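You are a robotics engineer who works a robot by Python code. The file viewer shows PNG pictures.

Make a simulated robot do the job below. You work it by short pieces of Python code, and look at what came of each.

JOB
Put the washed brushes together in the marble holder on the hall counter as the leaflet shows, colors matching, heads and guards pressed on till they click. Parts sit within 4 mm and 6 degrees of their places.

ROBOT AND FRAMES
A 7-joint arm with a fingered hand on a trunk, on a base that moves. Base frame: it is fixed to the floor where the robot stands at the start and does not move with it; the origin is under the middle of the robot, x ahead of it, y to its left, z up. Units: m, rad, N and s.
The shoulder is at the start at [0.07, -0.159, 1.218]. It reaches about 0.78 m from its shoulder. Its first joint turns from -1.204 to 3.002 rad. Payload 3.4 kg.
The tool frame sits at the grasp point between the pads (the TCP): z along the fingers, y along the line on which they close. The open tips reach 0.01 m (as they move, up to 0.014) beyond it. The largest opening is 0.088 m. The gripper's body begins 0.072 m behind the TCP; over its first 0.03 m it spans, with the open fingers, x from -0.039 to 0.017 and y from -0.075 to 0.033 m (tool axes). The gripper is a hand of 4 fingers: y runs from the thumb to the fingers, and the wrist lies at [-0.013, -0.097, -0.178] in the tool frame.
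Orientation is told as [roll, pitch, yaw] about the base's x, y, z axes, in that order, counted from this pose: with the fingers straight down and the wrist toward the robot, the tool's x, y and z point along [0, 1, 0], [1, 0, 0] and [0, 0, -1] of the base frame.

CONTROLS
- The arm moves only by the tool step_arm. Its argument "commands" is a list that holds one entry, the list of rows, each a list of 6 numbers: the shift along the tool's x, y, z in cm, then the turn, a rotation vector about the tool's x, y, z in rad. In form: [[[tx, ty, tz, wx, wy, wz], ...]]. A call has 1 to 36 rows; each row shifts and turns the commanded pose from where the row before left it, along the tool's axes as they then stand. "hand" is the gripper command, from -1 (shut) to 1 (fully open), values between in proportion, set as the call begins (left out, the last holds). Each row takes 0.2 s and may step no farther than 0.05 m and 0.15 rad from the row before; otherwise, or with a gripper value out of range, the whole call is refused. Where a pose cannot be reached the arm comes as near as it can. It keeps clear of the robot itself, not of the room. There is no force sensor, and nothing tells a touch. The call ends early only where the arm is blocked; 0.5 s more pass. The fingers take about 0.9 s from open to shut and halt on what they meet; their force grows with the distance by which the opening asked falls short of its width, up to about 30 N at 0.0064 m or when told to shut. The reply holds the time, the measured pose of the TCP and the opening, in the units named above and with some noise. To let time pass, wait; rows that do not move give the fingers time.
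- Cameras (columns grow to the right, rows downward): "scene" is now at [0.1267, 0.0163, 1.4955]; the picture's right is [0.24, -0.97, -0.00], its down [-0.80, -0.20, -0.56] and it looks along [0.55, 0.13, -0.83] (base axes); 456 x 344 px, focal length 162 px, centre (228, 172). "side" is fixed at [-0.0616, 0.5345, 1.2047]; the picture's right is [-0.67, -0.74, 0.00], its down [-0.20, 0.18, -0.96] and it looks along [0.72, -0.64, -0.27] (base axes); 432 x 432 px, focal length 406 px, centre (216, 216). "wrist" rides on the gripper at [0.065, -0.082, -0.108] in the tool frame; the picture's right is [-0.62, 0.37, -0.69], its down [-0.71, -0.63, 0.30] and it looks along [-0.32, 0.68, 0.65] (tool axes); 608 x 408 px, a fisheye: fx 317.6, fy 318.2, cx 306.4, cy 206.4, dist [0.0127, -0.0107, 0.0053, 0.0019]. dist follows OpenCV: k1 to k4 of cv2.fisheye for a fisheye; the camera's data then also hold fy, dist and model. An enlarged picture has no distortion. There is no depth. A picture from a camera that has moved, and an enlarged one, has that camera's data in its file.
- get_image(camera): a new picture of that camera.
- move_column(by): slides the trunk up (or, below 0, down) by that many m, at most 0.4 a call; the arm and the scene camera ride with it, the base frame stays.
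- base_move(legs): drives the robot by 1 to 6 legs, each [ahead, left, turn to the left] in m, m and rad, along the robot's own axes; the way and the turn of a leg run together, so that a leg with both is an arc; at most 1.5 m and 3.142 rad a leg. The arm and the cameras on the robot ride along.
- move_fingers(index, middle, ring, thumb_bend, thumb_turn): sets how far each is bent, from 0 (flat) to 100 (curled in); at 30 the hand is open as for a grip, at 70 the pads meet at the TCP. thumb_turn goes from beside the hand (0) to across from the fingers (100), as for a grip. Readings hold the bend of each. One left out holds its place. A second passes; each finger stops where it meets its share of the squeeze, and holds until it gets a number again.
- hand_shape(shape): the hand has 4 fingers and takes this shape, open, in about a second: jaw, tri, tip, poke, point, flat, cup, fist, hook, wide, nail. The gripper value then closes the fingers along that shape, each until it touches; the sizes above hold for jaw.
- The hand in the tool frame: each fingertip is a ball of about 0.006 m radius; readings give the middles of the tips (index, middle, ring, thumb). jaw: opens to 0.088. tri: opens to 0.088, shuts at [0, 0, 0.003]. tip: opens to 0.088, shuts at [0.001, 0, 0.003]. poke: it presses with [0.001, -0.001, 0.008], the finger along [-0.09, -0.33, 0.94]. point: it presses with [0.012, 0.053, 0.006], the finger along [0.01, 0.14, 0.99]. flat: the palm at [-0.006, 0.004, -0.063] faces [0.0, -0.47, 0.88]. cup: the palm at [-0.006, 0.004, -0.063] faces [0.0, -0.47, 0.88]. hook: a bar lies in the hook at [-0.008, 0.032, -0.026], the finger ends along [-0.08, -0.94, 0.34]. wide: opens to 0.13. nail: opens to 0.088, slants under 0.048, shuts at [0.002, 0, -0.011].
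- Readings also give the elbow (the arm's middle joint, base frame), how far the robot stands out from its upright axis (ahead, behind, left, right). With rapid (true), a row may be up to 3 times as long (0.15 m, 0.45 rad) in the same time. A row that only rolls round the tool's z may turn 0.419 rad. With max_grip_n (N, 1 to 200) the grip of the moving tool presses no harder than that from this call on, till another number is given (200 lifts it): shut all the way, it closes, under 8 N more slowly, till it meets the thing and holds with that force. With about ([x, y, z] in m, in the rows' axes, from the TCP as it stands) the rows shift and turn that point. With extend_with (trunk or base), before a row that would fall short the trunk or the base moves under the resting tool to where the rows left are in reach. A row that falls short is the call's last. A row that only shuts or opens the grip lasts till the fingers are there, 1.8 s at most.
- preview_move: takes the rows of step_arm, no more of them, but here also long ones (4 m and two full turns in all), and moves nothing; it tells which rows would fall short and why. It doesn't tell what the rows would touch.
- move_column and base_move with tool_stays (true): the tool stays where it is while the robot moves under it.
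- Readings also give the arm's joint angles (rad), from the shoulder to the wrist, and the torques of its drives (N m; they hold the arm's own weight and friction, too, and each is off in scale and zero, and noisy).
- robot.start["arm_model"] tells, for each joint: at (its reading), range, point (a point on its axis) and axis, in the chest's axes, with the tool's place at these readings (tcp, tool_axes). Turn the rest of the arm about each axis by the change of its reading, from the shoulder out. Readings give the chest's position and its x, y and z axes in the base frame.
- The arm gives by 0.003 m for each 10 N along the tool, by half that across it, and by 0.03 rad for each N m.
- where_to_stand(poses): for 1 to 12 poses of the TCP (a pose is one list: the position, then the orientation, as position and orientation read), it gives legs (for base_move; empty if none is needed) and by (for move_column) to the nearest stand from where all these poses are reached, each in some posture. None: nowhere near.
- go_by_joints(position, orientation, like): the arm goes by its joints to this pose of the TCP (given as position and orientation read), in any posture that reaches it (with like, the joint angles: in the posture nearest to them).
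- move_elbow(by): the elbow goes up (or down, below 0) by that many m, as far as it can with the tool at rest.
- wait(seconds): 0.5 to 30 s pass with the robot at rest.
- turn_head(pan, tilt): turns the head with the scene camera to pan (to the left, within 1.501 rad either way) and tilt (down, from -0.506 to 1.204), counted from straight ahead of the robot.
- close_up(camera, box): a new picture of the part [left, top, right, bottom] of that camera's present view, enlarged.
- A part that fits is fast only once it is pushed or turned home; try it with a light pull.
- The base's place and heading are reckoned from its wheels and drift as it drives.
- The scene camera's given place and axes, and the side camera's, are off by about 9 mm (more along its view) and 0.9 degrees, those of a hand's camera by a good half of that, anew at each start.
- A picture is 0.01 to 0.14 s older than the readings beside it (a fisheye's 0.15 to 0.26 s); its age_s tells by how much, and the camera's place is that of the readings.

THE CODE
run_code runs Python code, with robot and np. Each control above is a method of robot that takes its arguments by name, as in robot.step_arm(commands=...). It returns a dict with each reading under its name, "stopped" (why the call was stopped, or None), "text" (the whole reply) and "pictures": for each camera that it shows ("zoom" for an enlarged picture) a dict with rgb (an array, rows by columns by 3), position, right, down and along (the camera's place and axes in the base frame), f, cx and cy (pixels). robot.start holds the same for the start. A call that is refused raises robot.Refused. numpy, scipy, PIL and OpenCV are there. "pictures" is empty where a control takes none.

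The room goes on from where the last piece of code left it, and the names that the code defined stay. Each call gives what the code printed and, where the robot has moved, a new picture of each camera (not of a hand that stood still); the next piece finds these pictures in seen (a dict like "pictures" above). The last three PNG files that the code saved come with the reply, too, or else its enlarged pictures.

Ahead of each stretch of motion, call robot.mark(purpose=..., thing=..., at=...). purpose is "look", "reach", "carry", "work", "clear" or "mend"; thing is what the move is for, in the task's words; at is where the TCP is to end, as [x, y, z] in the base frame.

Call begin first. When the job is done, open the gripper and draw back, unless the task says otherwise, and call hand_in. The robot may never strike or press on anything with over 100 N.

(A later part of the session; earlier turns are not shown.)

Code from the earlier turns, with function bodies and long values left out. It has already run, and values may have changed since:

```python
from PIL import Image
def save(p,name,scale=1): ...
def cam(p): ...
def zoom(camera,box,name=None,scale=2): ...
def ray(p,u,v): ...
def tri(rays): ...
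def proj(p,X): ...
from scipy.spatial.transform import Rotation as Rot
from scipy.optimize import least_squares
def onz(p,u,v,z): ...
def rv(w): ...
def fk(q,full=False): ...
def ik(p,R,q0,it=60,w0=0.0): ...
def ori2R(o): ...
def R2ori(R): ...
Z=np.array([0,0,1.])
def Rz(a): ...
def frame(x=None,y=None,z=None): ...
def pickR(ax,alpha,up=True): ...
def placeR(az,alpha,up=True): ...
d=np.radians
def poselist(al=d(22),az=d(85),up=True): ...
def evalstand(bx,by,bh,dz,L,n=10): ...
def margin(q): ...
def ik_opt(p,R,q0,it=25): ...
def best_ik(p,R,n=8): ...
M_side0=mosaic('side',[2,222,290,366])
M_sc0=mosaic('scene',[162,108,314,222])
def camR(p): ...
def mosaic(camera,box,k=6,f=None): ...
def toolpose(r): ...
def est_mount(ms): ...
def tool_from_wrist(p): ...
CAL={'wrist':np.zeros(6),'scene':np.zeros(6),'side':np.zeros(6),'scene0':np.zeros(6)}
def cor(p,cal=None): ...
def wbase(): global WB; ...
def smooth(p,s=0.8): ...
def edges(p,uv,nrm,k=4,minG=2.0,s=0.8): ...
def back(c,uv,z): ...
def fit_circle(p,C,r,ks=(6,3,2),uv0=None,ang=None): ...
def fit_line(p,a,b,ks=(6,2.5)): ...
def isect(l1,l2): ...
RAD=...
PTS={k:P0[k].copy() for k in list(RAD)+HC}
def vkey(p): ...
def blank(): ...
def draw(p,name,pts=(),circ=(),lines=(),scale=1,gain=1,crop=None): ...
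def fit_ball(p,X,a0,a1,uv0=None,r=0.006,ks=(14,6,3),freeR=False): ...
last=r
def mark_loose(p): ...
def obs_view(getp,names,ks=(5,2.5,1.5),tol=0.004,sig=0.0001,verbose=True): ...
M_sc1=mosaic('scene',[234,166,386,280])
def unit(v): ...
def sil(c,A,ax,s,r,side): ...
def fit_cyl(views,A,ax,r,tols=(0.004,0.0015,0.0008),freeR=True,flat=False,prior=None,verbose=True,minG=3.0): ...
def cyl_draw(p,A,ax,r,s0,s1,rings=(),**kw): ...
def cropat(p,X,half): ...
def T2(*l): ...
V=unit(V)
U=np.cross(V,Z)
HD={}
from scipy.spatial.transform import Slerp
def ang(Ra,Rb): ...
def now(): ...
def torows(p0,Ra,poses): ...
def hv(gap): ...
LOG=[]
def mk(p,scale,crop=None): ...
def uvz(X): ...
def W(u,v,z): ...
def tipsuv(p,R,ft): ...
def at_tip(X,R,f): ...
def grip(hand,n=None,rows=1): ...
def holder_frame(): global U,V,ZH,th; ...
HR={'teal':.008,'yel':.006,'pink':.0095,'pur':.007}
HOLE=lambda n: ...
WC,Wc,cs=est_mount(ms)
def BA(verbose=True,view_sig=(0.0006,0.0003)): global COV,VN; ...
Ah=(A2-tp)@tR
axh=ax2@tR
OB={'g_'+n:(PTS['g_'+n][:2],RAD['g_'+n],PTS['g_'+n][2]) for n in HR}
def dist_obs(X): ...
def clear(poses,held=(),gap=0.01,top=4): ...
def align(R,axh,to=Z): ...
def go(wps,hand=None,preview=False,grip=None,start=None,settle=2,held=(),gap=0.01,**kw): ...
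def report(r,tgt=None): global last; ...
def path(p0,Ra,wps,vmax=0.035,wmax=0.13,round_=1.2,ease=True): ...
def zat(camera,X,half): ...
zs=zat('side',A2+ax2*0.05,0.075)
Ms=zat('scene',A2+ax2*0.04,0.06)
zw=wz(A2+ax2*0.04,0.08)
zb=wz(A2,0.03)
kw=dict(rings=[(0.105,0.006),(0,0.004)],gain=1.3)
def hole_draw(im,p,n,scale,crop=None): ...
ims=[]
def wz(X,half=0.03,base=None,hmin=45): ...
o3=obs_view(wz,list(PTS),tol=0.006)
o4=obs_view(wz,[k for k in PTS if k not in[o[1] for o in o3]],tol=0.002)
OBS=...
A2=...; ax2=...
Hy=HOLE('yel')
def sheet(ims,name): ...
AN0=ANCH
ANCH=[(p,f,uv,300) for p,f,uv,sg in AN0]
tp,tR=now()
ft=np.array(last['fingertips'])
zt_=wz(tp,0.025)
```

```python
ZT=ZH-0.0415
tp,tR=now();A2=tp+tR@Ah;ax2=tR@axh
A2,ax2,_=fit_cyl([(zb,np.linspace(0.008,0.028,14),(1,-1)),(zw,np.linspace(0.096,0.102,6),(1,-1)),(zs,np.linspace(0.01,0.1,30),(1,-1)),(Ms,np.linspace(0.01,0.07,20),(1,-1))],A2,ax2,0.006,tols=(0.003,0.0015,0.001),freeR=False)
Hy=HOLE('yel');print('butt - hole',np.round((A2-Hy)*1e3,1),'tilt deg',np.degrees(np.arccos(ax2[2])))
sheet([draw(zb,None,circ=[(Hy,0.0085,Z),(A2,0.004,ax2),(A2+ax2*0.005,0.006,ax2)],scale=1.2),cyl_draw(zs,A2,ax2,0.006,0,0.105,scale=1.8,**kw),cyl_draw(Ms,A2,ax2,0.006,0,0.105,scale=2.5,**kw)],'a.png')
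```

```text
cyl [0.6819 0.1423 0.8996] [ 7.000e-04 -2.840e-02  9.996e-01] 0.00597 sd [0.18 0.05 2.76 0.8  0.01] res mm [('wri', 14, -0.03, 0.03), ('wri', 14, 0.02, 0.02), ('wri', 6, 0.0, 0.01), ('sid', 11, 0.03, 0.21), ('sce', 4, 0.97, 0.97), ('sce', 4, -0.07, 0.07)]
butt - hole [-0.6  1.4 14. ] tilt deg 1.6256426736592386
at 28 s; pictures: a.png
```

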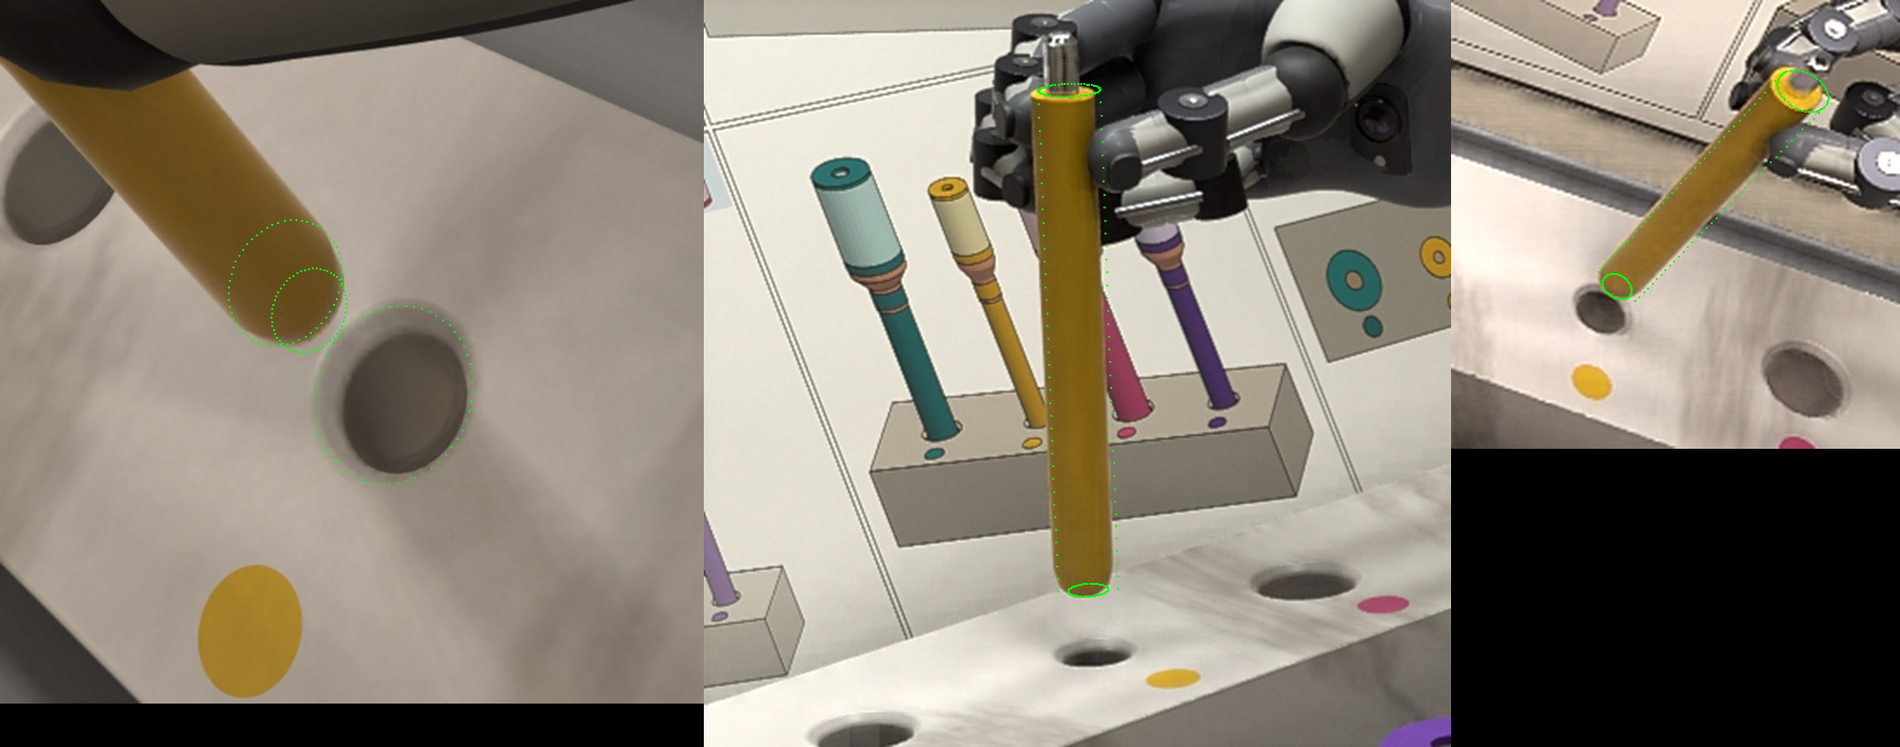

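```python
def fit_cyl(views,A,ax,r,tols=(0.004,0.0025,0.0015,0.001),freeR=False,flat=False,vert=False,verbose=True,minG=3.0):
    A=np.array(A,float);ax=unit(ax);r0=r
    for tol in tols:
        D=[]
        for p,s,sides in views:
            if p is None: continue
            smooth(p);c=cor(p);s=np.array(s,float)
            for sd in sides:
                X,N=sil(c,A,ax,s,r,sd);uv=proj(c,X);tg=proj(c,X+ax*1e-4)-uv;n=np.c_[tg[:,1],-tg[:,0]];n/=np.linalg.norm(n,axis=1)[:,None]
                mm=np.linalg.norm(X.mean(0)-c['position'])/p['f'];e,ok=edges(p,uv,n,max(2.5,tol/mm),minG=minG*min(1,mm/0.0003)**0.5,s=0.8 if mm>0.0002 else 1.3)
                if ok.sum()>2: D.append((c,s[ok],sd,e[ok],n[ok],max(0.5,max(0.00015,tol/6)/mm),mm))
        e1=unit(np.cross(ax,Z if abs(ax[2])<0.9 else U));e2=np.cross(ax,e1)
        def mk(x): return A+x[0]*e1+x[1]*e2,unit(ax+x[2]*e1+x[3]*e2),r+x[4]
        def res(x,split=False):
            a,b,rr=mk(x);o=[np.sum((proj(c,sil(c,a,b,s,rr,sd)[0])-e)*n,1)/sg for c,s,sd,e,n,sg,mm in D]
            if split: return o
            o=np.concatenate(o);o=o/(1+o**2/4)**0.3
            return np.r_[o,(rr-r0)/(0.003 if freeR else 0.00001),b[2]/0.001 if flat else 0,b[:2]/(0.001 if vert else 10),x[:2]/0.01,x[2:4]/0.3]
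        s_=least_squares(res,np.zeros(5),x_scale=[1e-3,1e-3,1e-2,1e-2,1e-3]);sp=res(s_.x,True);A,ax,r=mk(s_.x)
    if verbose:
        sd_=np.sqrt(np.diag(np.linalg.inv(s_.jac.T@s_.jac)))
        print('cyl',np.round(A,4),np.round(ax,4),round(r,5),'sd',np.round(sd_*1e3,2),'res mm',[(dd[0]['cam'][:3],len(o),round(float(np.median(o)*dd[5]*dd[6]*1e3),2),round(float(np.median(np.abs(o))*dd[5]*dd[6]*1e3),2)) for o,dd in zip(sp,D)])
    return A,ax,r
A2,ax2,_=fit_cyl([(zb,np.linspace(0.008,0.028,14),(1,-1)),(zw,np.linspace(0.096,0.102,6),(1,-1)),(zs,np.linspace(0.01,0.1,30),(1,-1)),(Ms,np.linspace(0.01,0.07,20),(1,-1))],A2,ax2,0.006)
print('butt - hole',np.round((A2-Hy)*1e3,1),'tilt deg',np.degrees(np.arccos(ax2[2])))
sheet([draw(zb,None,circ=[(Hy,0.0085,Z),(A2,0.004,ax2),(A2+ax2*0.005,0.006,ax2)],scale=1.2),cyl_draw(zs,A2,ax2,0.006,0,0.105,scale=1.8,**kw),cyl_draw(Ms,A2,ax2,0.006,0,0.105,scale=2.5,**kw)],'a.png')
```

```text
cyl [0.682  0.143  0.8996] [ 8.000e-04 -1.890e-02  9.998e-01] 0.00599 sd [0.07 0.04 1.24 0.79 0.01] res mm [('wri', 14, 0.01, 0.02), ('wri', 14, -0.02, 0.03), ('wri', 6, 0.01, 0.01), ('sid', 28, -0.13, 0.28), ('sid', 29, 0.03, 0.13), ('sce', 20, -0.26, 0.26), ('sce', 19, 0.55, 0.56)]
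butt - hole [-0.6  2.1 14. ] tilt deg 1.0837460888337263
at 28 s; pictures: a.png
```

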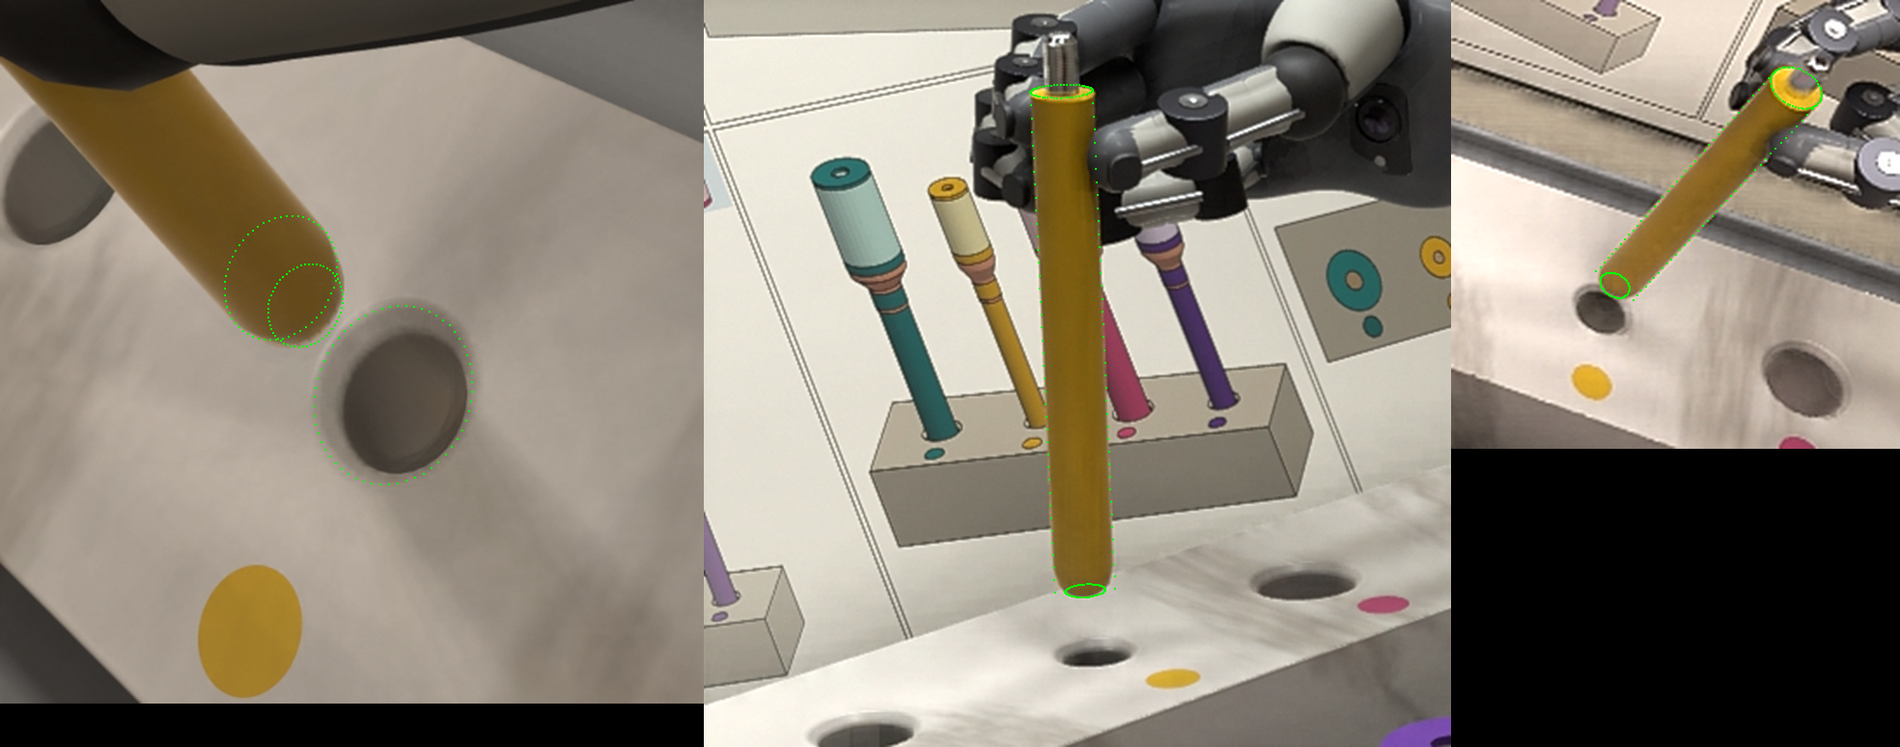

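```python
tp,tR=now();Ah=(A2-tp)@tR;axh=ax2@tR
Rp=align(tR,axh);at=lambda h:Hy+Z*h-Rp@Ah
robot.mark(purpose='carry',thing='yellow brush handle',at=list(at(-0.031)))
go([(at(0.005),Rp,0.004),(at(-0.004),Rp,0.004),(at(-0.029),Rp,0.007)],round_=0.5)
def look_handle(Ah,axh,r_,name='a.png'):
    global zs,zw,Ms
    tp,tR=now();A2=tp+tR@Ah;ax2=tR@axh
    zs=zat('side',A2+ax2*0.07+V*-0.03,0.09);zw=wz(A2+ax2*0.07,0.07);Ms=zat('scene',A2+ax2*0.06,0.06)
    kw=dict(rings=[(0.105,r_)],gain=1.3)
    sheet([cyl_draw(zw,A2,ax2,r_,0,0.105,scale=1.2,**kw),cyl_draw(zs,A2,ax2,r_,0,0.105,scale=1.5,**kw),cyl_draw(Ms,A2,ax2,r_,0,0.105,scale=2.5,**kw)],name)
look_handle(Ah,axh,0.006)
```

```text
t 30.3 stopped None gap 0.0066 pos [0.686  0.1324 0.9488] err mm [-0.2 -1.2  1.9] rot mrad [ 2.2 -2.2  0.7]
  q [1.524, 0.623, 0.099, 0.937, 1.319, -1.58, -1.051] tau [10.68, -0.17, 1.82, -3.25, 0.44, -0.62, -0.01]
  tips [[0.0071, 0.0098, 0.0027], [-0.0063, 0.0096, 0.0035], [-0.0215, -0.0029, -0.0556], [0.0008, -0.0087, 0.0023]] bend [67.0, 67.0, 100.0, 68.0, 100.0] elbow [0.5124, -0.0207, 1.1798] chest [0.1356, 0.1941, 1.2163]
at 30 s; pictures: scene, wrist, side, a.png
```

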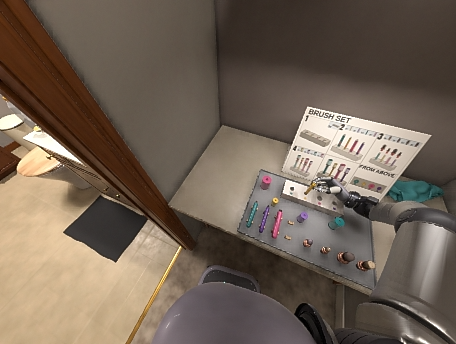

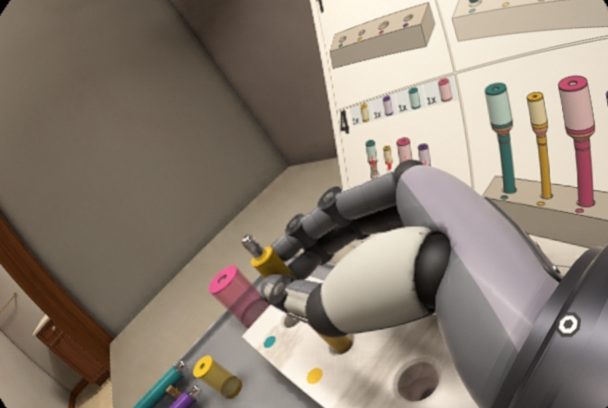

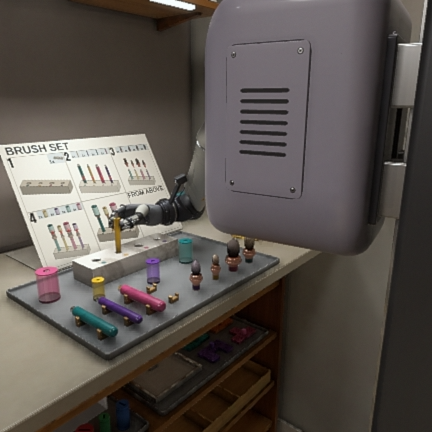

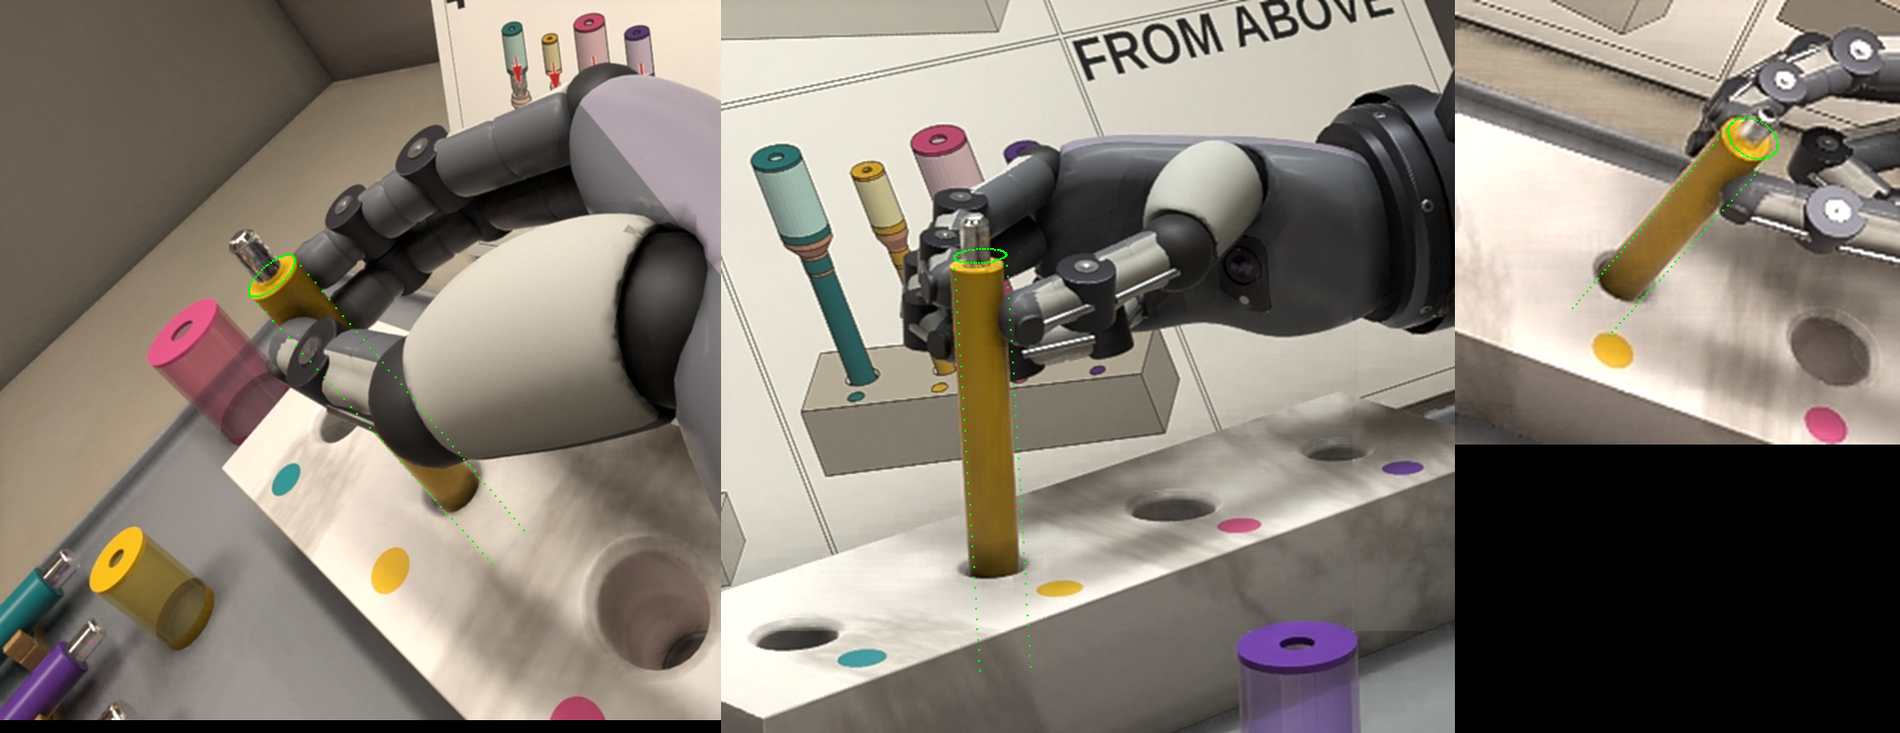

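```python
def pnp(obs,sig=(0.003,0.003)):
    """true pose of one view from scene features; returns correction in the camera's axes"""
    p=obs[0][0];c=cor(p);R=camR(c);O=np.array(c['position'])
    X=np.array([PTS[o[1]] for o in obs]);UV=np.array([o[2] for o in obs]);F=np.array([[o[0]['f'],o[0]['cx'],o[0]['cy']] for o in obs]);SG=np.array([o[3] for o in obs])
    def res(x):
        q=(X-O-x[3:])@(rv(x[:3])@R);e=(q[:,:2]/q[:,2:]*F[:,:1]+F[:,1:]-UV)/SG[:,None];e=e/(1+(e/3)**2)**0.25
        return np.r_[e.ravel(),x/np.repeat(sig,3)]
    s=least_squares(res,np.zeros(6),x_scale=1e-3);sd=np.sqrt(np.diag(np.linalg.inv(s.jac.T@s.jac)))
    print('pnp rot mrad',np.round(s.x[:3]*1e3,1),'shift mm',np.round(s.x[3:]*1e3,2),'sd',np.round(sd*1e3,1),'rms',round(float(np.sqrt(np.mean(s.fun[:-6]**2))),2));return s.x
wbase();o3=obs_view(wz,list(PTS),tol=0.005);x=pnp(o3)
Mn=mosaic('scene',[250,170,350,235]);print(Mn['position'],Mn['along'],M_sc1['position'],M_sc1['along'])
o4=obs_view(lambda X,h:Mn,list(PTS),tol=0.004);x=pnp(o4)
print(last['position'],last['orientation'],np.round(now()[0],4),np.round(R2ori(now()[1]),3))
blank()
```

```text
got [('dot_teal', [-1.5, -0.5]), ('dot_yel', [-1.3, -0.4]), ('g_pink', [-1.7, -0.8]), ('g_yel', [-1.9, -0.4]), ('hold_FL', [-1.3, -0.6])] rejected ['hold_BL']
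pnp rot mrad [-1.5  1.2 -0.1] shift mm [ 0.67  0.4  -1.42] sd [1.3 1.6 0.7 0.3 0.2 0.5] rms 0.47
[0.2503 0.2486 1.4959] [ 0.4822  0.2881 -0.8273] [0.2495 0.2483 1.4955] [ 0.4827  0.2883 -0.827 ]
got [('dot_teal', [0.1, 0.0]), ('dot_yel', [0.1, 0.0]), ('dot_pink', [0.1, 0.0]), ('dot_pur', [0.2, 0.1]), ('g_pink', [-0.0, -0.1]), ('g_yel', [0.1, -0.0]), ('g_pur', [0.1, -0.0]), ('g_teal', [0.2, 0.0]), ('hold_FL', [0.2, 0.1]), ('hold_BL', [0.1, 0.1]), ('hold_FR', [-0.0, 0.7])] rejected ['hold_BR']
pnp rot mrad [-0.  -0.9  0.3] shift mm [-0.47 -0.03 -0.5 ] sd [1.6 2.  1.  1.2 1.3 1. ] rms 0.34
[0.688, 0.1332, 0.9498] [1.479, -0.021, 0.533] [0.686  0.1324 0.9488] [ 1.479 -0.02   0.533]
at 30 s; pictures: n.png
```

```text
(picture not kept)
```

```python
OBS+=o3
ANCH=[(p,f,uv,0.0006*p['f']/0.16) for p,f,uv,sg in AN0]
BA(view_sig=(0.0012,0.001));ZT=ZH-0.0415
BA.__defaults__=(True,(0.0012,0.001))
VCOR={}
def cor(p,cal=None):
    dlt=(cal or CAL)[p['cam']];R=camR(p);R2=R@rv(dlt[:3]);o=dict(p);pos=np.array(p['position'])+R@dlt[3:]
    x=VCOR.get(vkey(p))
    if x is not None: R2=rv(x[:3])@R2;pos=pos+x[3:]
    o.update(position=pos,right=R2[:,0],down=R2[:,1],along=R2[:,2]);return o
def true_tool(p=None):
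    c=cor(p or WB);dl=CAL['wrist'];Rn=camR(c)@rv(dl[:3]).T;pos=c['position']-Rn@dl[3:];R=Rn@WC.T;return pos-R@Wc,R
def set_view(p,R):
    """make the present wrist view agree with tool pose p,R"""
    VCOR.pop(vkey(WB),None);c=cor(WB);dl=CAL['wrist'];Rn=R@WC;pos=p+R@Wc+Rn@dl[3:]
    VCOR[vkey(WB)]=np.r_[Rot.from_matrix(Rn@rv(dl[:3])@camR(c).T).as_rotvec(),pos-c['position']]
def locate(tol=0.004,add=True,names=None):
    global CMD
    wbase();set_view(*CMD)
    o=obs_view(wz,names or list(PTS),tol=tol,verbose=False)
    if len(o)>=1:
        x=pnp(o,sig=(0.002,0.0012));k=vkey(WB);v=VCOR[k];VCOR[k]=np.r_[Rot.from_matrix(rv(x[:3])@rv(v[:3])).as_rotvec(),v[3:]+x[3:]]
        new=true_tool();print('  located with',[a[1] for a in o],'tool moved mm',np.round((new[0]-CMD[0])*1e3,1),'vs reading',np.round((new[0]-tool_from_wrist(WB)[0])*1e3,1));CMD=new
        if add and len(o)>=4: OBS.extend(o)
    else: print('  no features')
    return CMD
def report(r,tgt=None):
    global last
    last=r;p,R=tool_from_wrist(wbase());set_view(*CMD)
    print('t %.1f stopped %s gap %.4f cmd %s reading-cmd mm %s rot mrad %s'%(r['t'],r['stopped'],r['finger_gap'],np.round(CMD[0],4),np.round((p-CMD[0])*1e3,1),np.round(Rot.from_matrix(R@CMD[1].T).as_rotvec()*1e3,1)))
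    print('  q',r['joint angles'],'tau',r['joint torques']);print('  tips',r['fingertips'],'bend',r['bend'],'elbow',r['elbow'])
    extra=[l for l in r['text'].split('\n') if ':' not in l or l.split(':')[0] not in r]
    if extra: print('  ',extra)
    return CMD
def go(wps,hand=None,preview=False,grip=None,settle=2,held=(),gap=0.01,lead=0,**kw):
    global CMD
    p0,Ra=CMD;poses=path(p0,Ra,wps,**kw);rows=[[0.]*6]*lead+torows(p0,Ra,poses)+[[0.]*6]*settle
    if preview:
        clear(poses,held,gap);print(len(rows),robot.preview_move(commands=[rows])['text'].split('\nfingertips')[0]);return
    a={}
    if hand is not None: a['hand']=hand
    if grip is not None: a['max_grip_n']=grip
    r=robot.step_arm(commands=[rows],**a);LOG.append((wps,r['t']));CMD=(np.array(wps[-1][0]),wps[-1][1])
    if r['stopped'] or 'short' in r['text']: print(r['text']);CMD=tool_from_wrist(wbase())
    return report(r)
def now(): return CMD
CMD=tool_from_wrist(wbase());locate(add=False)
print('butt vs hole',np.round((CMD[0]+CMD[1]@Ah-HOLE('yel'))*1e3,1))
go([(CMD[0]-Z*0.0045,CMD[1])],vmax=0.0025,ease=False)
locate();look_handle(Ah,axh,0.006)
```

```text
wrist [ 1.7 -4.8  3.4  6.  -3.   2. ] sd [1.2 1.2 2.2 0.4 0.4 1. ] rms px 1.67
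scene [  9.   -1.2 -15.9  -6.5   2.8   7.7] sd [3.4 3.4 2.1 2.5 2.8 2.8] rms px 0.14
side [-4.1  6.  -4.2  0.1  1.7  1.8] sd [2.  2.3 1.9 2.3 2.1 3.9] rms px 0.15
scene0 [  9.8   0.4 -16.1  -7.1   6.1   4.7] sd [4.  3.8 1.8 3.2 3.3 2.9] rms px 0.1
dot_teal [0.6505 0.1902 0.8872] [0.7 1.3 1.1] moved [ 0.6 -2.4  1.5]
dot_pur [0.6753 0.0246 0.8873] [0.7 0.9 1.1] moved [ 0.3 -1.7  1.5]
g_teal [0.6271 0.001  0.8962] [0.7 0.9 1.1] moved [ 0.4 -1.6  1.5]
  view scene [0.25  0.248 1.496] [ 0.1  -0.08 -0.22 -0.23 -0.02  0.21]
  view wrist [ 0.551 -0.083  1.201] [-0.38  0.03  0.07 -0.77  0.2   0.78]
  view wrist [ 0.562 -0.205  1.048] [ 0.69  0.78 -0.14  0.53  1.2   1.06]
  view wrist [ 0.586 -0.155  1.032] [ 0.09 -0.25 -0.18 -1.19 -0.15  0.37]
  view wrist [0.665 0.003 1.062] [ 0.79 -0.88  0.12 -0.84 -1.49 -1.02]
  view wrist [0.665 0.003 1.023] [-0.07  0.02  0.18  0.02 -0.68  0.14]
anchors [[7.5, 7.5], [3.7, -4.1], [1.8, -1.7], [2.7, 5.7]]
bad []
pnp rot mrad [ 0.3  0.7 -0.1] shift mm [0.56 0.12 0.37] sd [1.1 1.4 0.6 0.3 0.2 0.4] rms 0.34
  located with ['dot_teal', 'dot_yel', 'g_pink', 'g_yel', 'hold_FL'] tool moved mm [0.5 0.1 0.4] vs reading [0.5 0.1 0.4]
butt vs hole [ -0.    1.4 -28.2]
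t 31.2 stopped None gap 0.0066 cmd [0.6865 0.1326 0.9447] reading-cmd mm [ 0.7 -0.1 -1.5] rot mrad [-0.2 -2.1 -0.3]
  q [1.497, 0.62, 0.108, 0.911, 1.325, -1.585, -1.047] tau [10.3, -0.1, 1.89, -3.44, 0.42, -0.63, 0.03]
  tips [[0.0071, 0.0098, 0.0027], [-0.0063, 0.0096, 0.0035], [-0.0215, -0.0029, -0.0556], [0.0008, -0.0087, 0.0023]] bend [67.0, 67.0, 100.0, 68.0, 100.0] elbow [0.5073, -0.0227, 1.1749]
pnp rot mrad [-0.1  0.2 -0.5] shift mm [-0.08  0.08  0.04] sd [1.1 1.4 0.6 0.2 0.2 0.4] rms 0.27
  located with ['dot_teal', 'dot_yel', 'g_pink', 'g_yel', 'hold_FL'] tool moved mm [-0.   0.1  0. ] vs reading [-0.8  0.2  1.5]
at 31 s; pictures: scene, wrist, side, a.png
```

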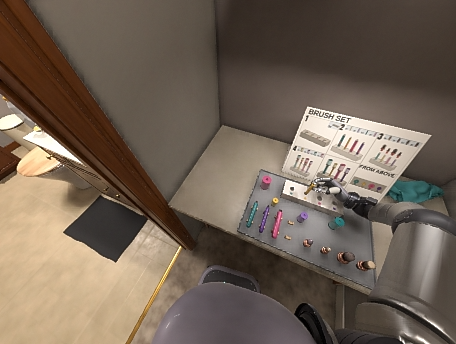

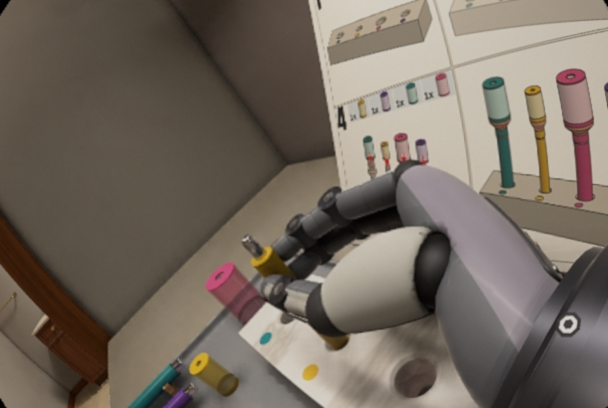

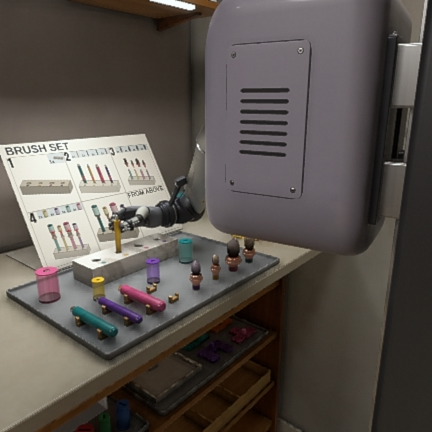

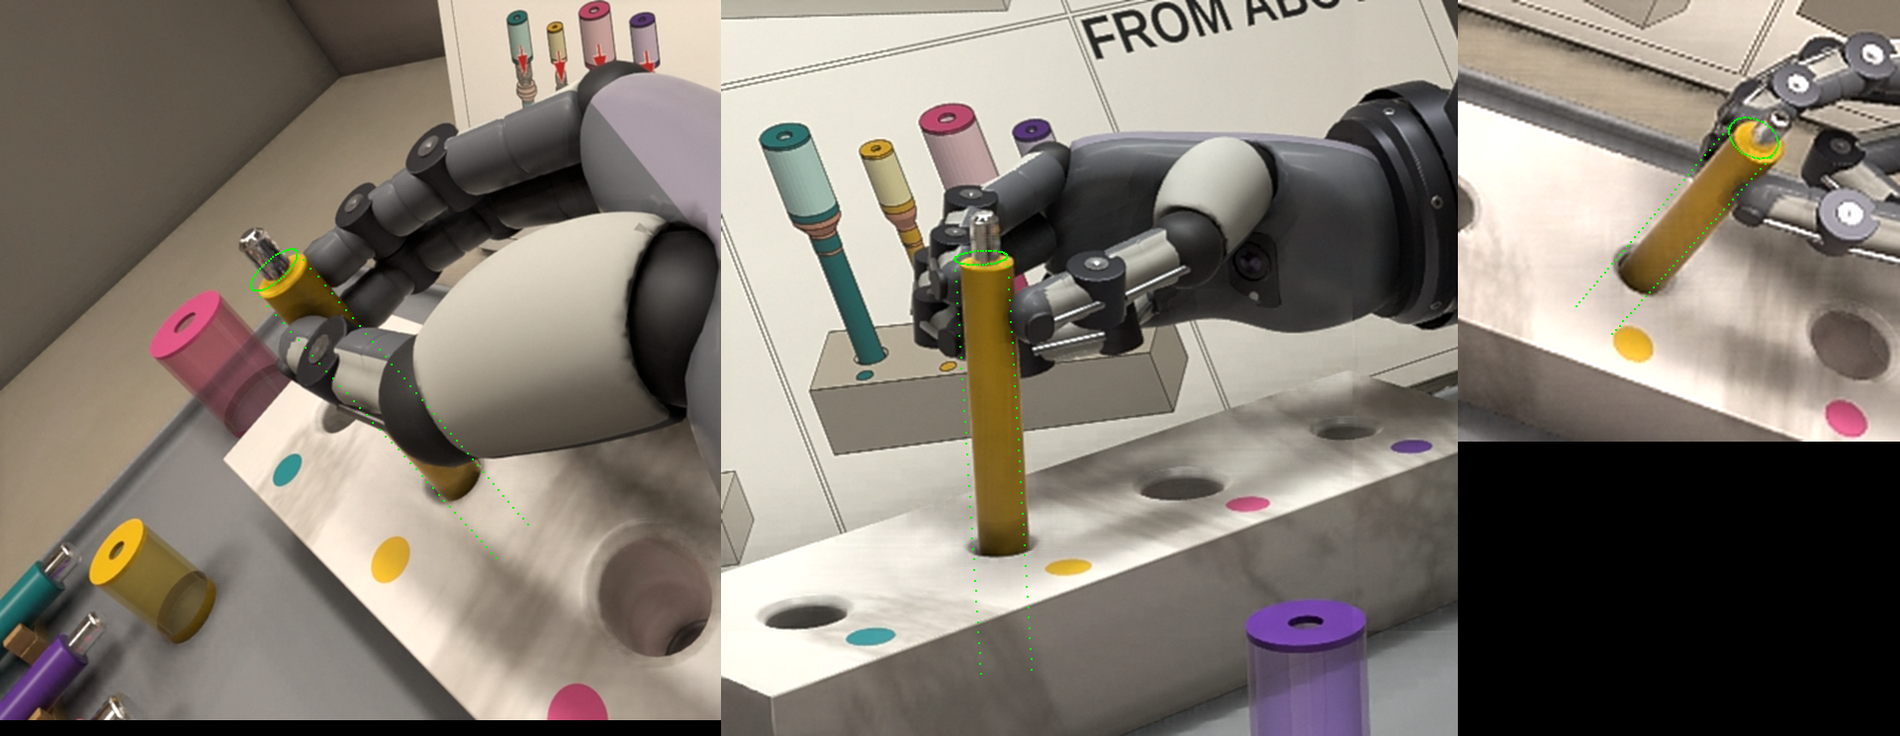

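```python
Hp=HOLE('pink');z=wz(Hp-Z*0.01,0.03)
sheet([draw(z,None,gain=1.5,scale=1.5),draw(z,None,circ=[(Hp-Z*h,0.0102,Z) for h in(0.002,0.02,0.025,0.03,0.035,0.04)],gain=1.5,scale=1.5)],'a.png')
```

```text
at 31 s; pictures: a.png
```

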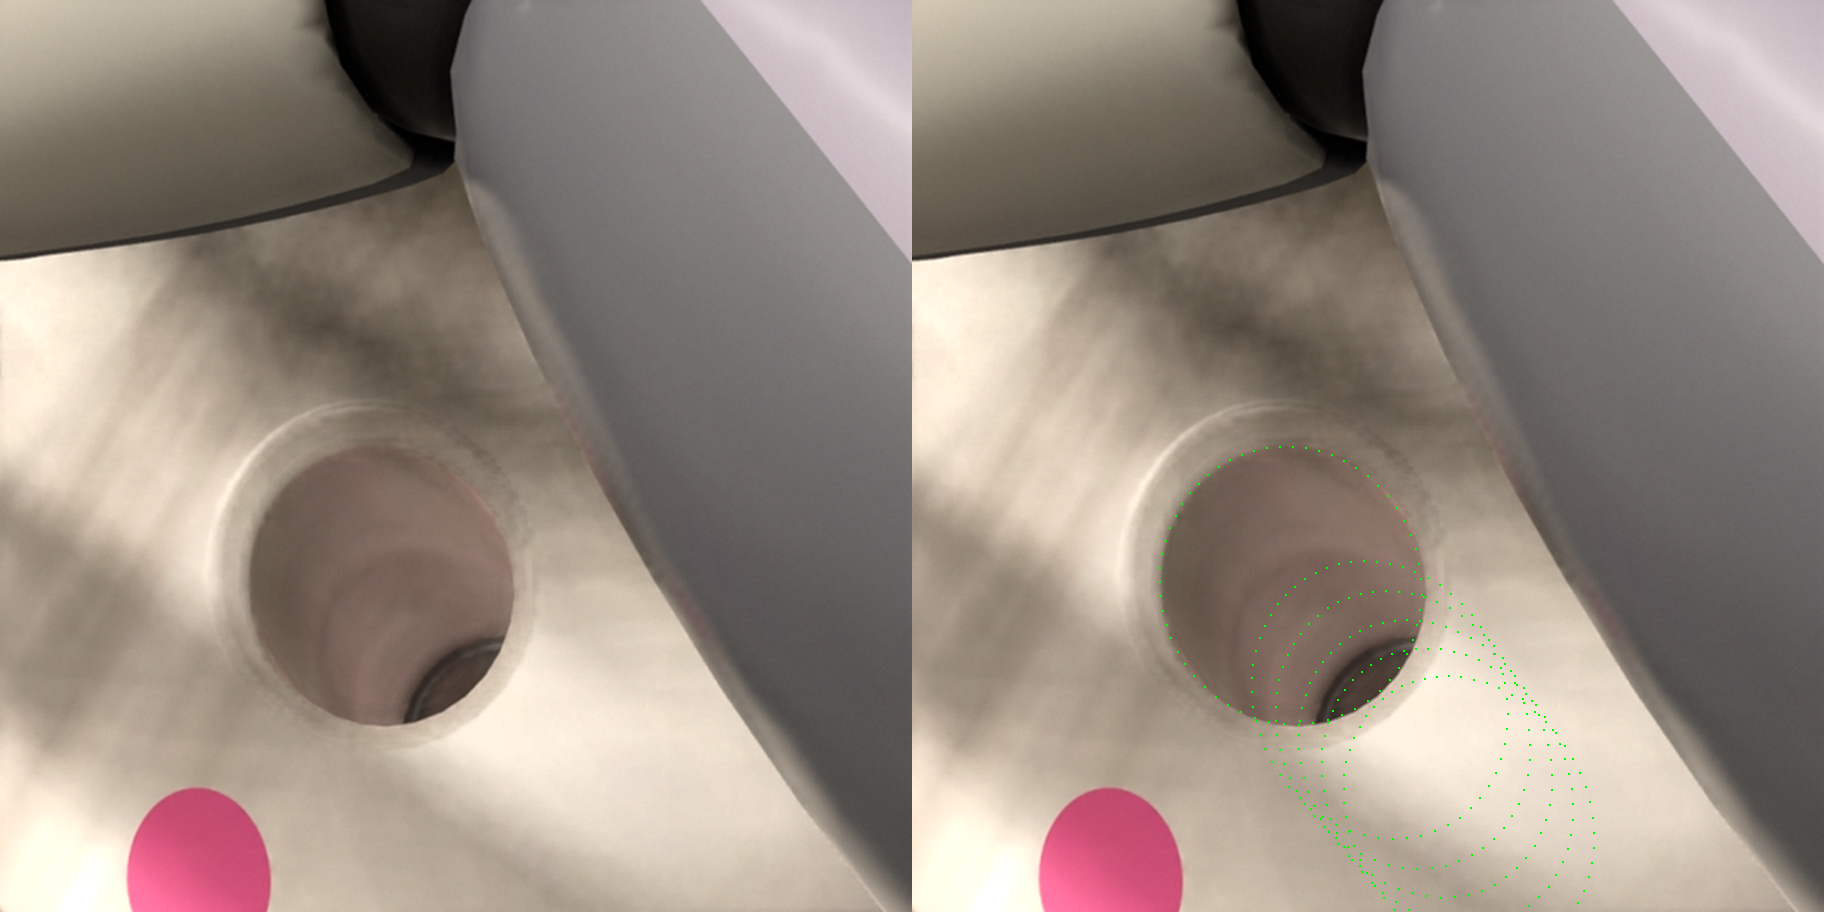

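```python
BA(False);ZT=ZH-0.0415
def refit_handles():
    for n,b,sh in[('teal',((679,665),(244,668)),((443,533),(289,509))),('pur',((831,584),(343,681)),((595,472),(380,518))),('pink',((967,511),(441,686)),((735,403),(472,523)))]:
        A=T2((M_side0,1,*b[0]),(M_sc0,1.5,*b[1]))[0];s=np.linspace(0.035,0.075,20)
        HD[n]=fit_cyl([(M_side0,s,(1,-1)),(M_sc0,s,(1,-1)),(M_sc1,s,(1,-1))],A,U,HR[n],tols=(0.0025,0.0012,0.0008),flat=True)
refit_handles()
for n,l in{'teal':[((453,574),(262,541)),((585,650),(233,630))],'pur':[((611,507),(356,545)),((744,575),(333,641))],'pink':[((742,439),(444,551)),((876,501),(425,646))]}.items():
    A,ax,r_=HD[n]
    for a,b in l:
        X,e=T2((M_side0,1,*a),(M_sc0,1.5,*b));print(n,'post s,lat,h',np.round(np.array([(X-A)@ax,(X-A)@V,X[2]-A[2]])*1e3,1),np.round(e[0]*1e3,1),'axis above tray',round((A[2]-ZT)*1e3,1))
OB.update({'g_'+n:(PTS['g_'+n][:2],RAD['g_'+n],PTS['g_'+n][2]) for n in HR})
OB['s_yel']=(HOLE('yel')[:2],0.006,ZH+0.083)
ALP=d(18);SG_=0.066
def hpick(n):
    A,ax,r_=HD[n];return A+ax*SG_+Z*0.0012,pickR(ax,ALP)
Pt,Rt=hpick('teal');tp,tR=CMD
for az in(0,10,20):
    Rp=placeR(d(az),ALP);pl=HOLE('teal')+Z*(SG_-0.034);print(az);clear([(pl,Rp)],gap=0.034)
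Rp=placeR(d(8),ALP)
w1_=tp-tR[:,2]*0.018+Z*0.05
poses=[(w1_,tR),(Pt+Z*0.12,Rt),(Pt,Rt),(Pt+Z*0.1,Rt),(pl+Z*0.07,Rp),(pl,Rp)]
print(robot.preview_move(commands=[torows(tp,tR,poses)])['text'])
```

```text
cyl [0.4451 0.2814 0.8612] [9.890e-01 1.482e-01 1.000e-04] 0.00802 sd [0.15 0.08 2.6  0.98 0.01] res mm [('sid', 20, 0.09, 0.09), ('sid', 15, -0.32, 0.32), ('sce', 20, -0.06, 0.24), ('sce', 19, -0.25, 0.25), ('sce', 20, 0.27, 0.27), ('sce', 20, 0.15, 0.21)]
cyl [0.4514 0.2317 0.8599] [ 9.885e-01  1.511e-01 -1.000e-04] 0.00701 sd [0.14 0.07 2.44 0.97 0.01] res mm [('sid', 20, 0.04, 0.04), ('sid', 20, -0.09, 0.11), ('sce', 20, -0.13, 0.15), ('sce', 20, -0.34, 0.34), ('sce', 20, 0.28, 0.28), ('sce', 20, 0.13, 0.13)]
cyl [0.4594 0.1827 0.8627] [ 9.888e-01  1.492e-01 -3.000e-04] 0.00952 sd [0.16 0.07 2.76 0.97 0.01] res mm [('sid', 20, 0.05, 0.05), ('sid', 19, -0.17, 0.18), ('sce', 20, -0.3, 0.3), ('sce', 20, -0.18, 0.18), ('sce', 20, 0.54, 0.54), ('sce', 20, -0.02, 0.09)]
teal post s,lat,h [80.8 10.6 -0.7] 1.0 axis above tray 16.3
teal post s,lat,h [22.3 11.1  0.2] 0.3 axis above tray 16.3
pur post s,lat,h [83.9  9.9 -0.2] 0.5 axis above tray 14.9
pur post s,lat,h [23.7  9.9  0.1] 0.0 axis above tray 14.9
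pink post s,lat,h [83.  12.2 -0.2] 0.0 axis above tray 17.7
pink post s,lat,h [23.4 12.1 -0.1] 0.2 axis above tray 17.7
0
clearance: [(('r_pip', 'holder'), 11, 0), (('i_dip', 's_yel'), 14, 0), (('m_dip', 's_yel'), 16, 0), (('m_tip', 'holder'), 18, 0)]
10
clearance: [(('r_pip', 'holder'), 10, 0), (('i_pip', 's_yel'), 13, 0), (('m_dip', 's_yel'), 13, 0), (('i_dip', 's_yel'), 13, 0)]
20
clearance: [(('m_pip', 's_yel'), 7, 0), (('i_pip', 's_yel'), 8, 0), (('r_pip', 'holder'), 10, 0), (('m_dip', 's_yel'), 12, 0)]
every row is in reach
fingertips at the last pose, as now bent (base frame): [[0.683, 0.186, 0.925], [0.678, 0.185, 0.911], [0.618, 0.18, 0.916], [0.674, 0.203, 0.918]]
at 31 s; pictures: scene, wrist, side
```

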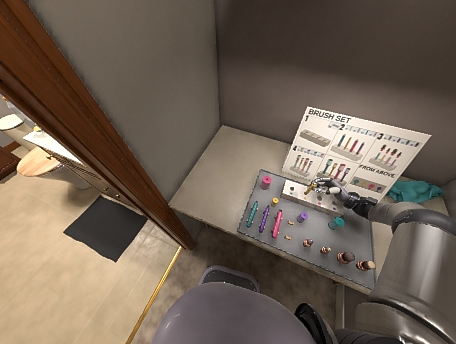

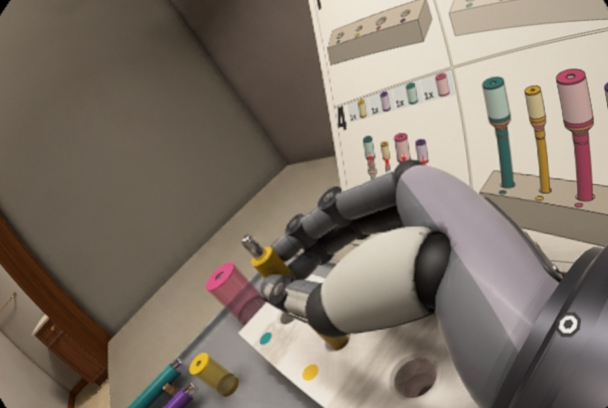

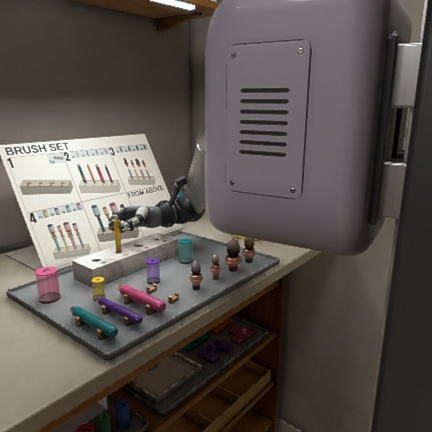

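```python
ALP=d(19);SG_=0.062
Pt,Rt=hpick('teal');tp,tR=CMD
def slerp(Ra,Rb,t): return Slerp([0,1],Rot.from_matrix([Ra,Rb]))(t).as_matrix()
w1_=tp-tR[:,2]*0.022+Z*0.018;w2_=tp-U*0.07+V*0.01+Z*0.06
wps=[(w1_,tR,0.015),(w2_,slerp(tR,Rt,0.25)),(Pt+Z*0.075,Rt),(Pt+Z*0.03,Rt,0.018)]
go(wps,preview=True,gap=0.034)
robot.mark(purpose='clear',thing='yellow brush handle',at=list(w1_))
def grip(hand,n=None,rows=1):
    a={} if n is None else {'max_grip_n':n}
    r=robot.step_arm(commands=[[[0,0,0,0,0,0]]*rows],hand=hand,**a);return report(r)
```

```text
clearance: [(('m_tip', 's_yel'), 0, 3), (('m_dip', 's_yel'), 4, 4), (('i_tip', 's_yel'), 6, 3), (('t_tip', 's_yel'), 13, 0)]
27 every row is in reach
at 31 s; pictures: scene, wrist, side
```

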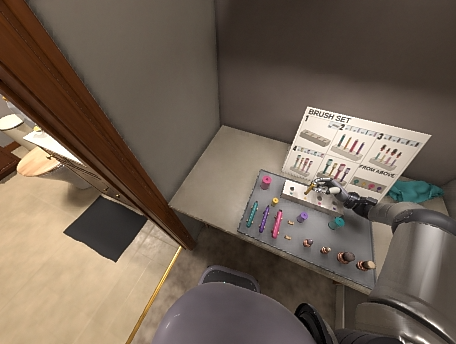

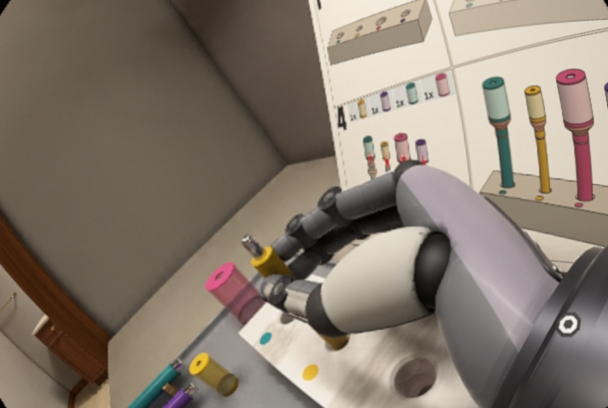

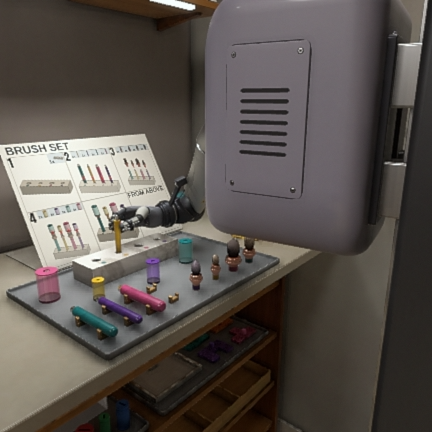

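```python
w1_=tp-tR[:,2]*0.015+Z*0.06;w2_=tp-U*0.07+V*0.02+Z*0.085
wps=[(w1_,tR,0.025),(w2_,slerp(tR,Rt,0.25)),(Pt+Z*0.075,Rt),(Pt+Z*0.03,Rt,0.018)]
go(wps,preview=True,gap=0.034)
robot.mark(purpose='clear',thing='yellow brush handle',at=list(w1_))
grip(hv(0.034))
robot.mark(purpose='reach',thing='teal brush handle',at=list(Pt))
go(wps);locate()
A,ax,r_=HD['teal'];tp,tR=CMD;ft=np.array(last['fingertips'])
zw=wz(Pt,0.06);zs=zat('side',Pt+Z*0.015,0.06)
sheet([cyl_draw(zw,A,ax,r_,0,0.105,rings=[(0.105,r_)],gain=1.4,scale=1.3),draw(zs,None,circ=[(tp+tR@f,0.006,None) for f in ft],gain=1.6,scale=1.6)],'a.png')
```

```text
clearance: [(('i_tip', 's_yel'), 11, 0), (('t_tip', 's_yel'), 12, 0), (('m_tip', 's_yel'), 12, 0), (('i_dip', 's_yel'), 20, 0)]
28 every row is in reach
t 32.6 stopped None gap 0.0338 cmd [0.6865 0.1326 0.9447] reading-cmd mm [ 0.8 -0.2 -1.6] rot mrad [-0.4 -2.1  0. ]
  q [1.497, 0.62, 0.108, 0.911, 1.325, -1.585, -1.047] tau [11.0, 0.38, 1.68, -3.25, 0.42, -0.66, -0.01]
  tips [[0.0063, 0.0229, 0.0031], [-0.0065, 0.0231, 0.0028], [-0.0211, -0.0063, -0.0475], [0.0002, -0.0244, 0.0031]] bend [54.0, 54.0, 95.0, 55.0, 100.0] elbow [0.5073, -0.0227, 1.1749]
t 38.5 stopped None gap 0.0341 cmd [0.5065 0.2906 0.8924] reading-cmd mm [-1.  -0.8  1.2] rot mrad [-0.6 -3.6  2.4]
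  q [1.895, -0.171, 0.586, 1.463, 2.328, 1.388, -0.456] tau [10.83, 1.03, 3.14, -2.17, 0.05, 0.3, 0.04]
  tips [[0.0063, 0.0229, 0.0031], [-0.0065, 0.0231, 0.0028], [-0.0211, -0.0063, -0.0475], [0.0002, -0.0244, 0.0031]] bend [54.0, 54.0, 95.0, 55.0, 100.0] elbow [0.4825, 0.2039, 1.2839]
pnp rot mrad [-1.1  0.2  1.6] shift mm [-0.36  0.1   0.89] sd [1.2 1.8 0.5 0.2 0.5 0.5] rms 0.14
  located with ['g_yel', 'g_pur', 'g_teal'] tool moved mm [-0.2 -0.1  1. ] vs reading [ 0.8  0.7 -0.2]
at 38 s; pictures: scene, wrist, side, a.png
```

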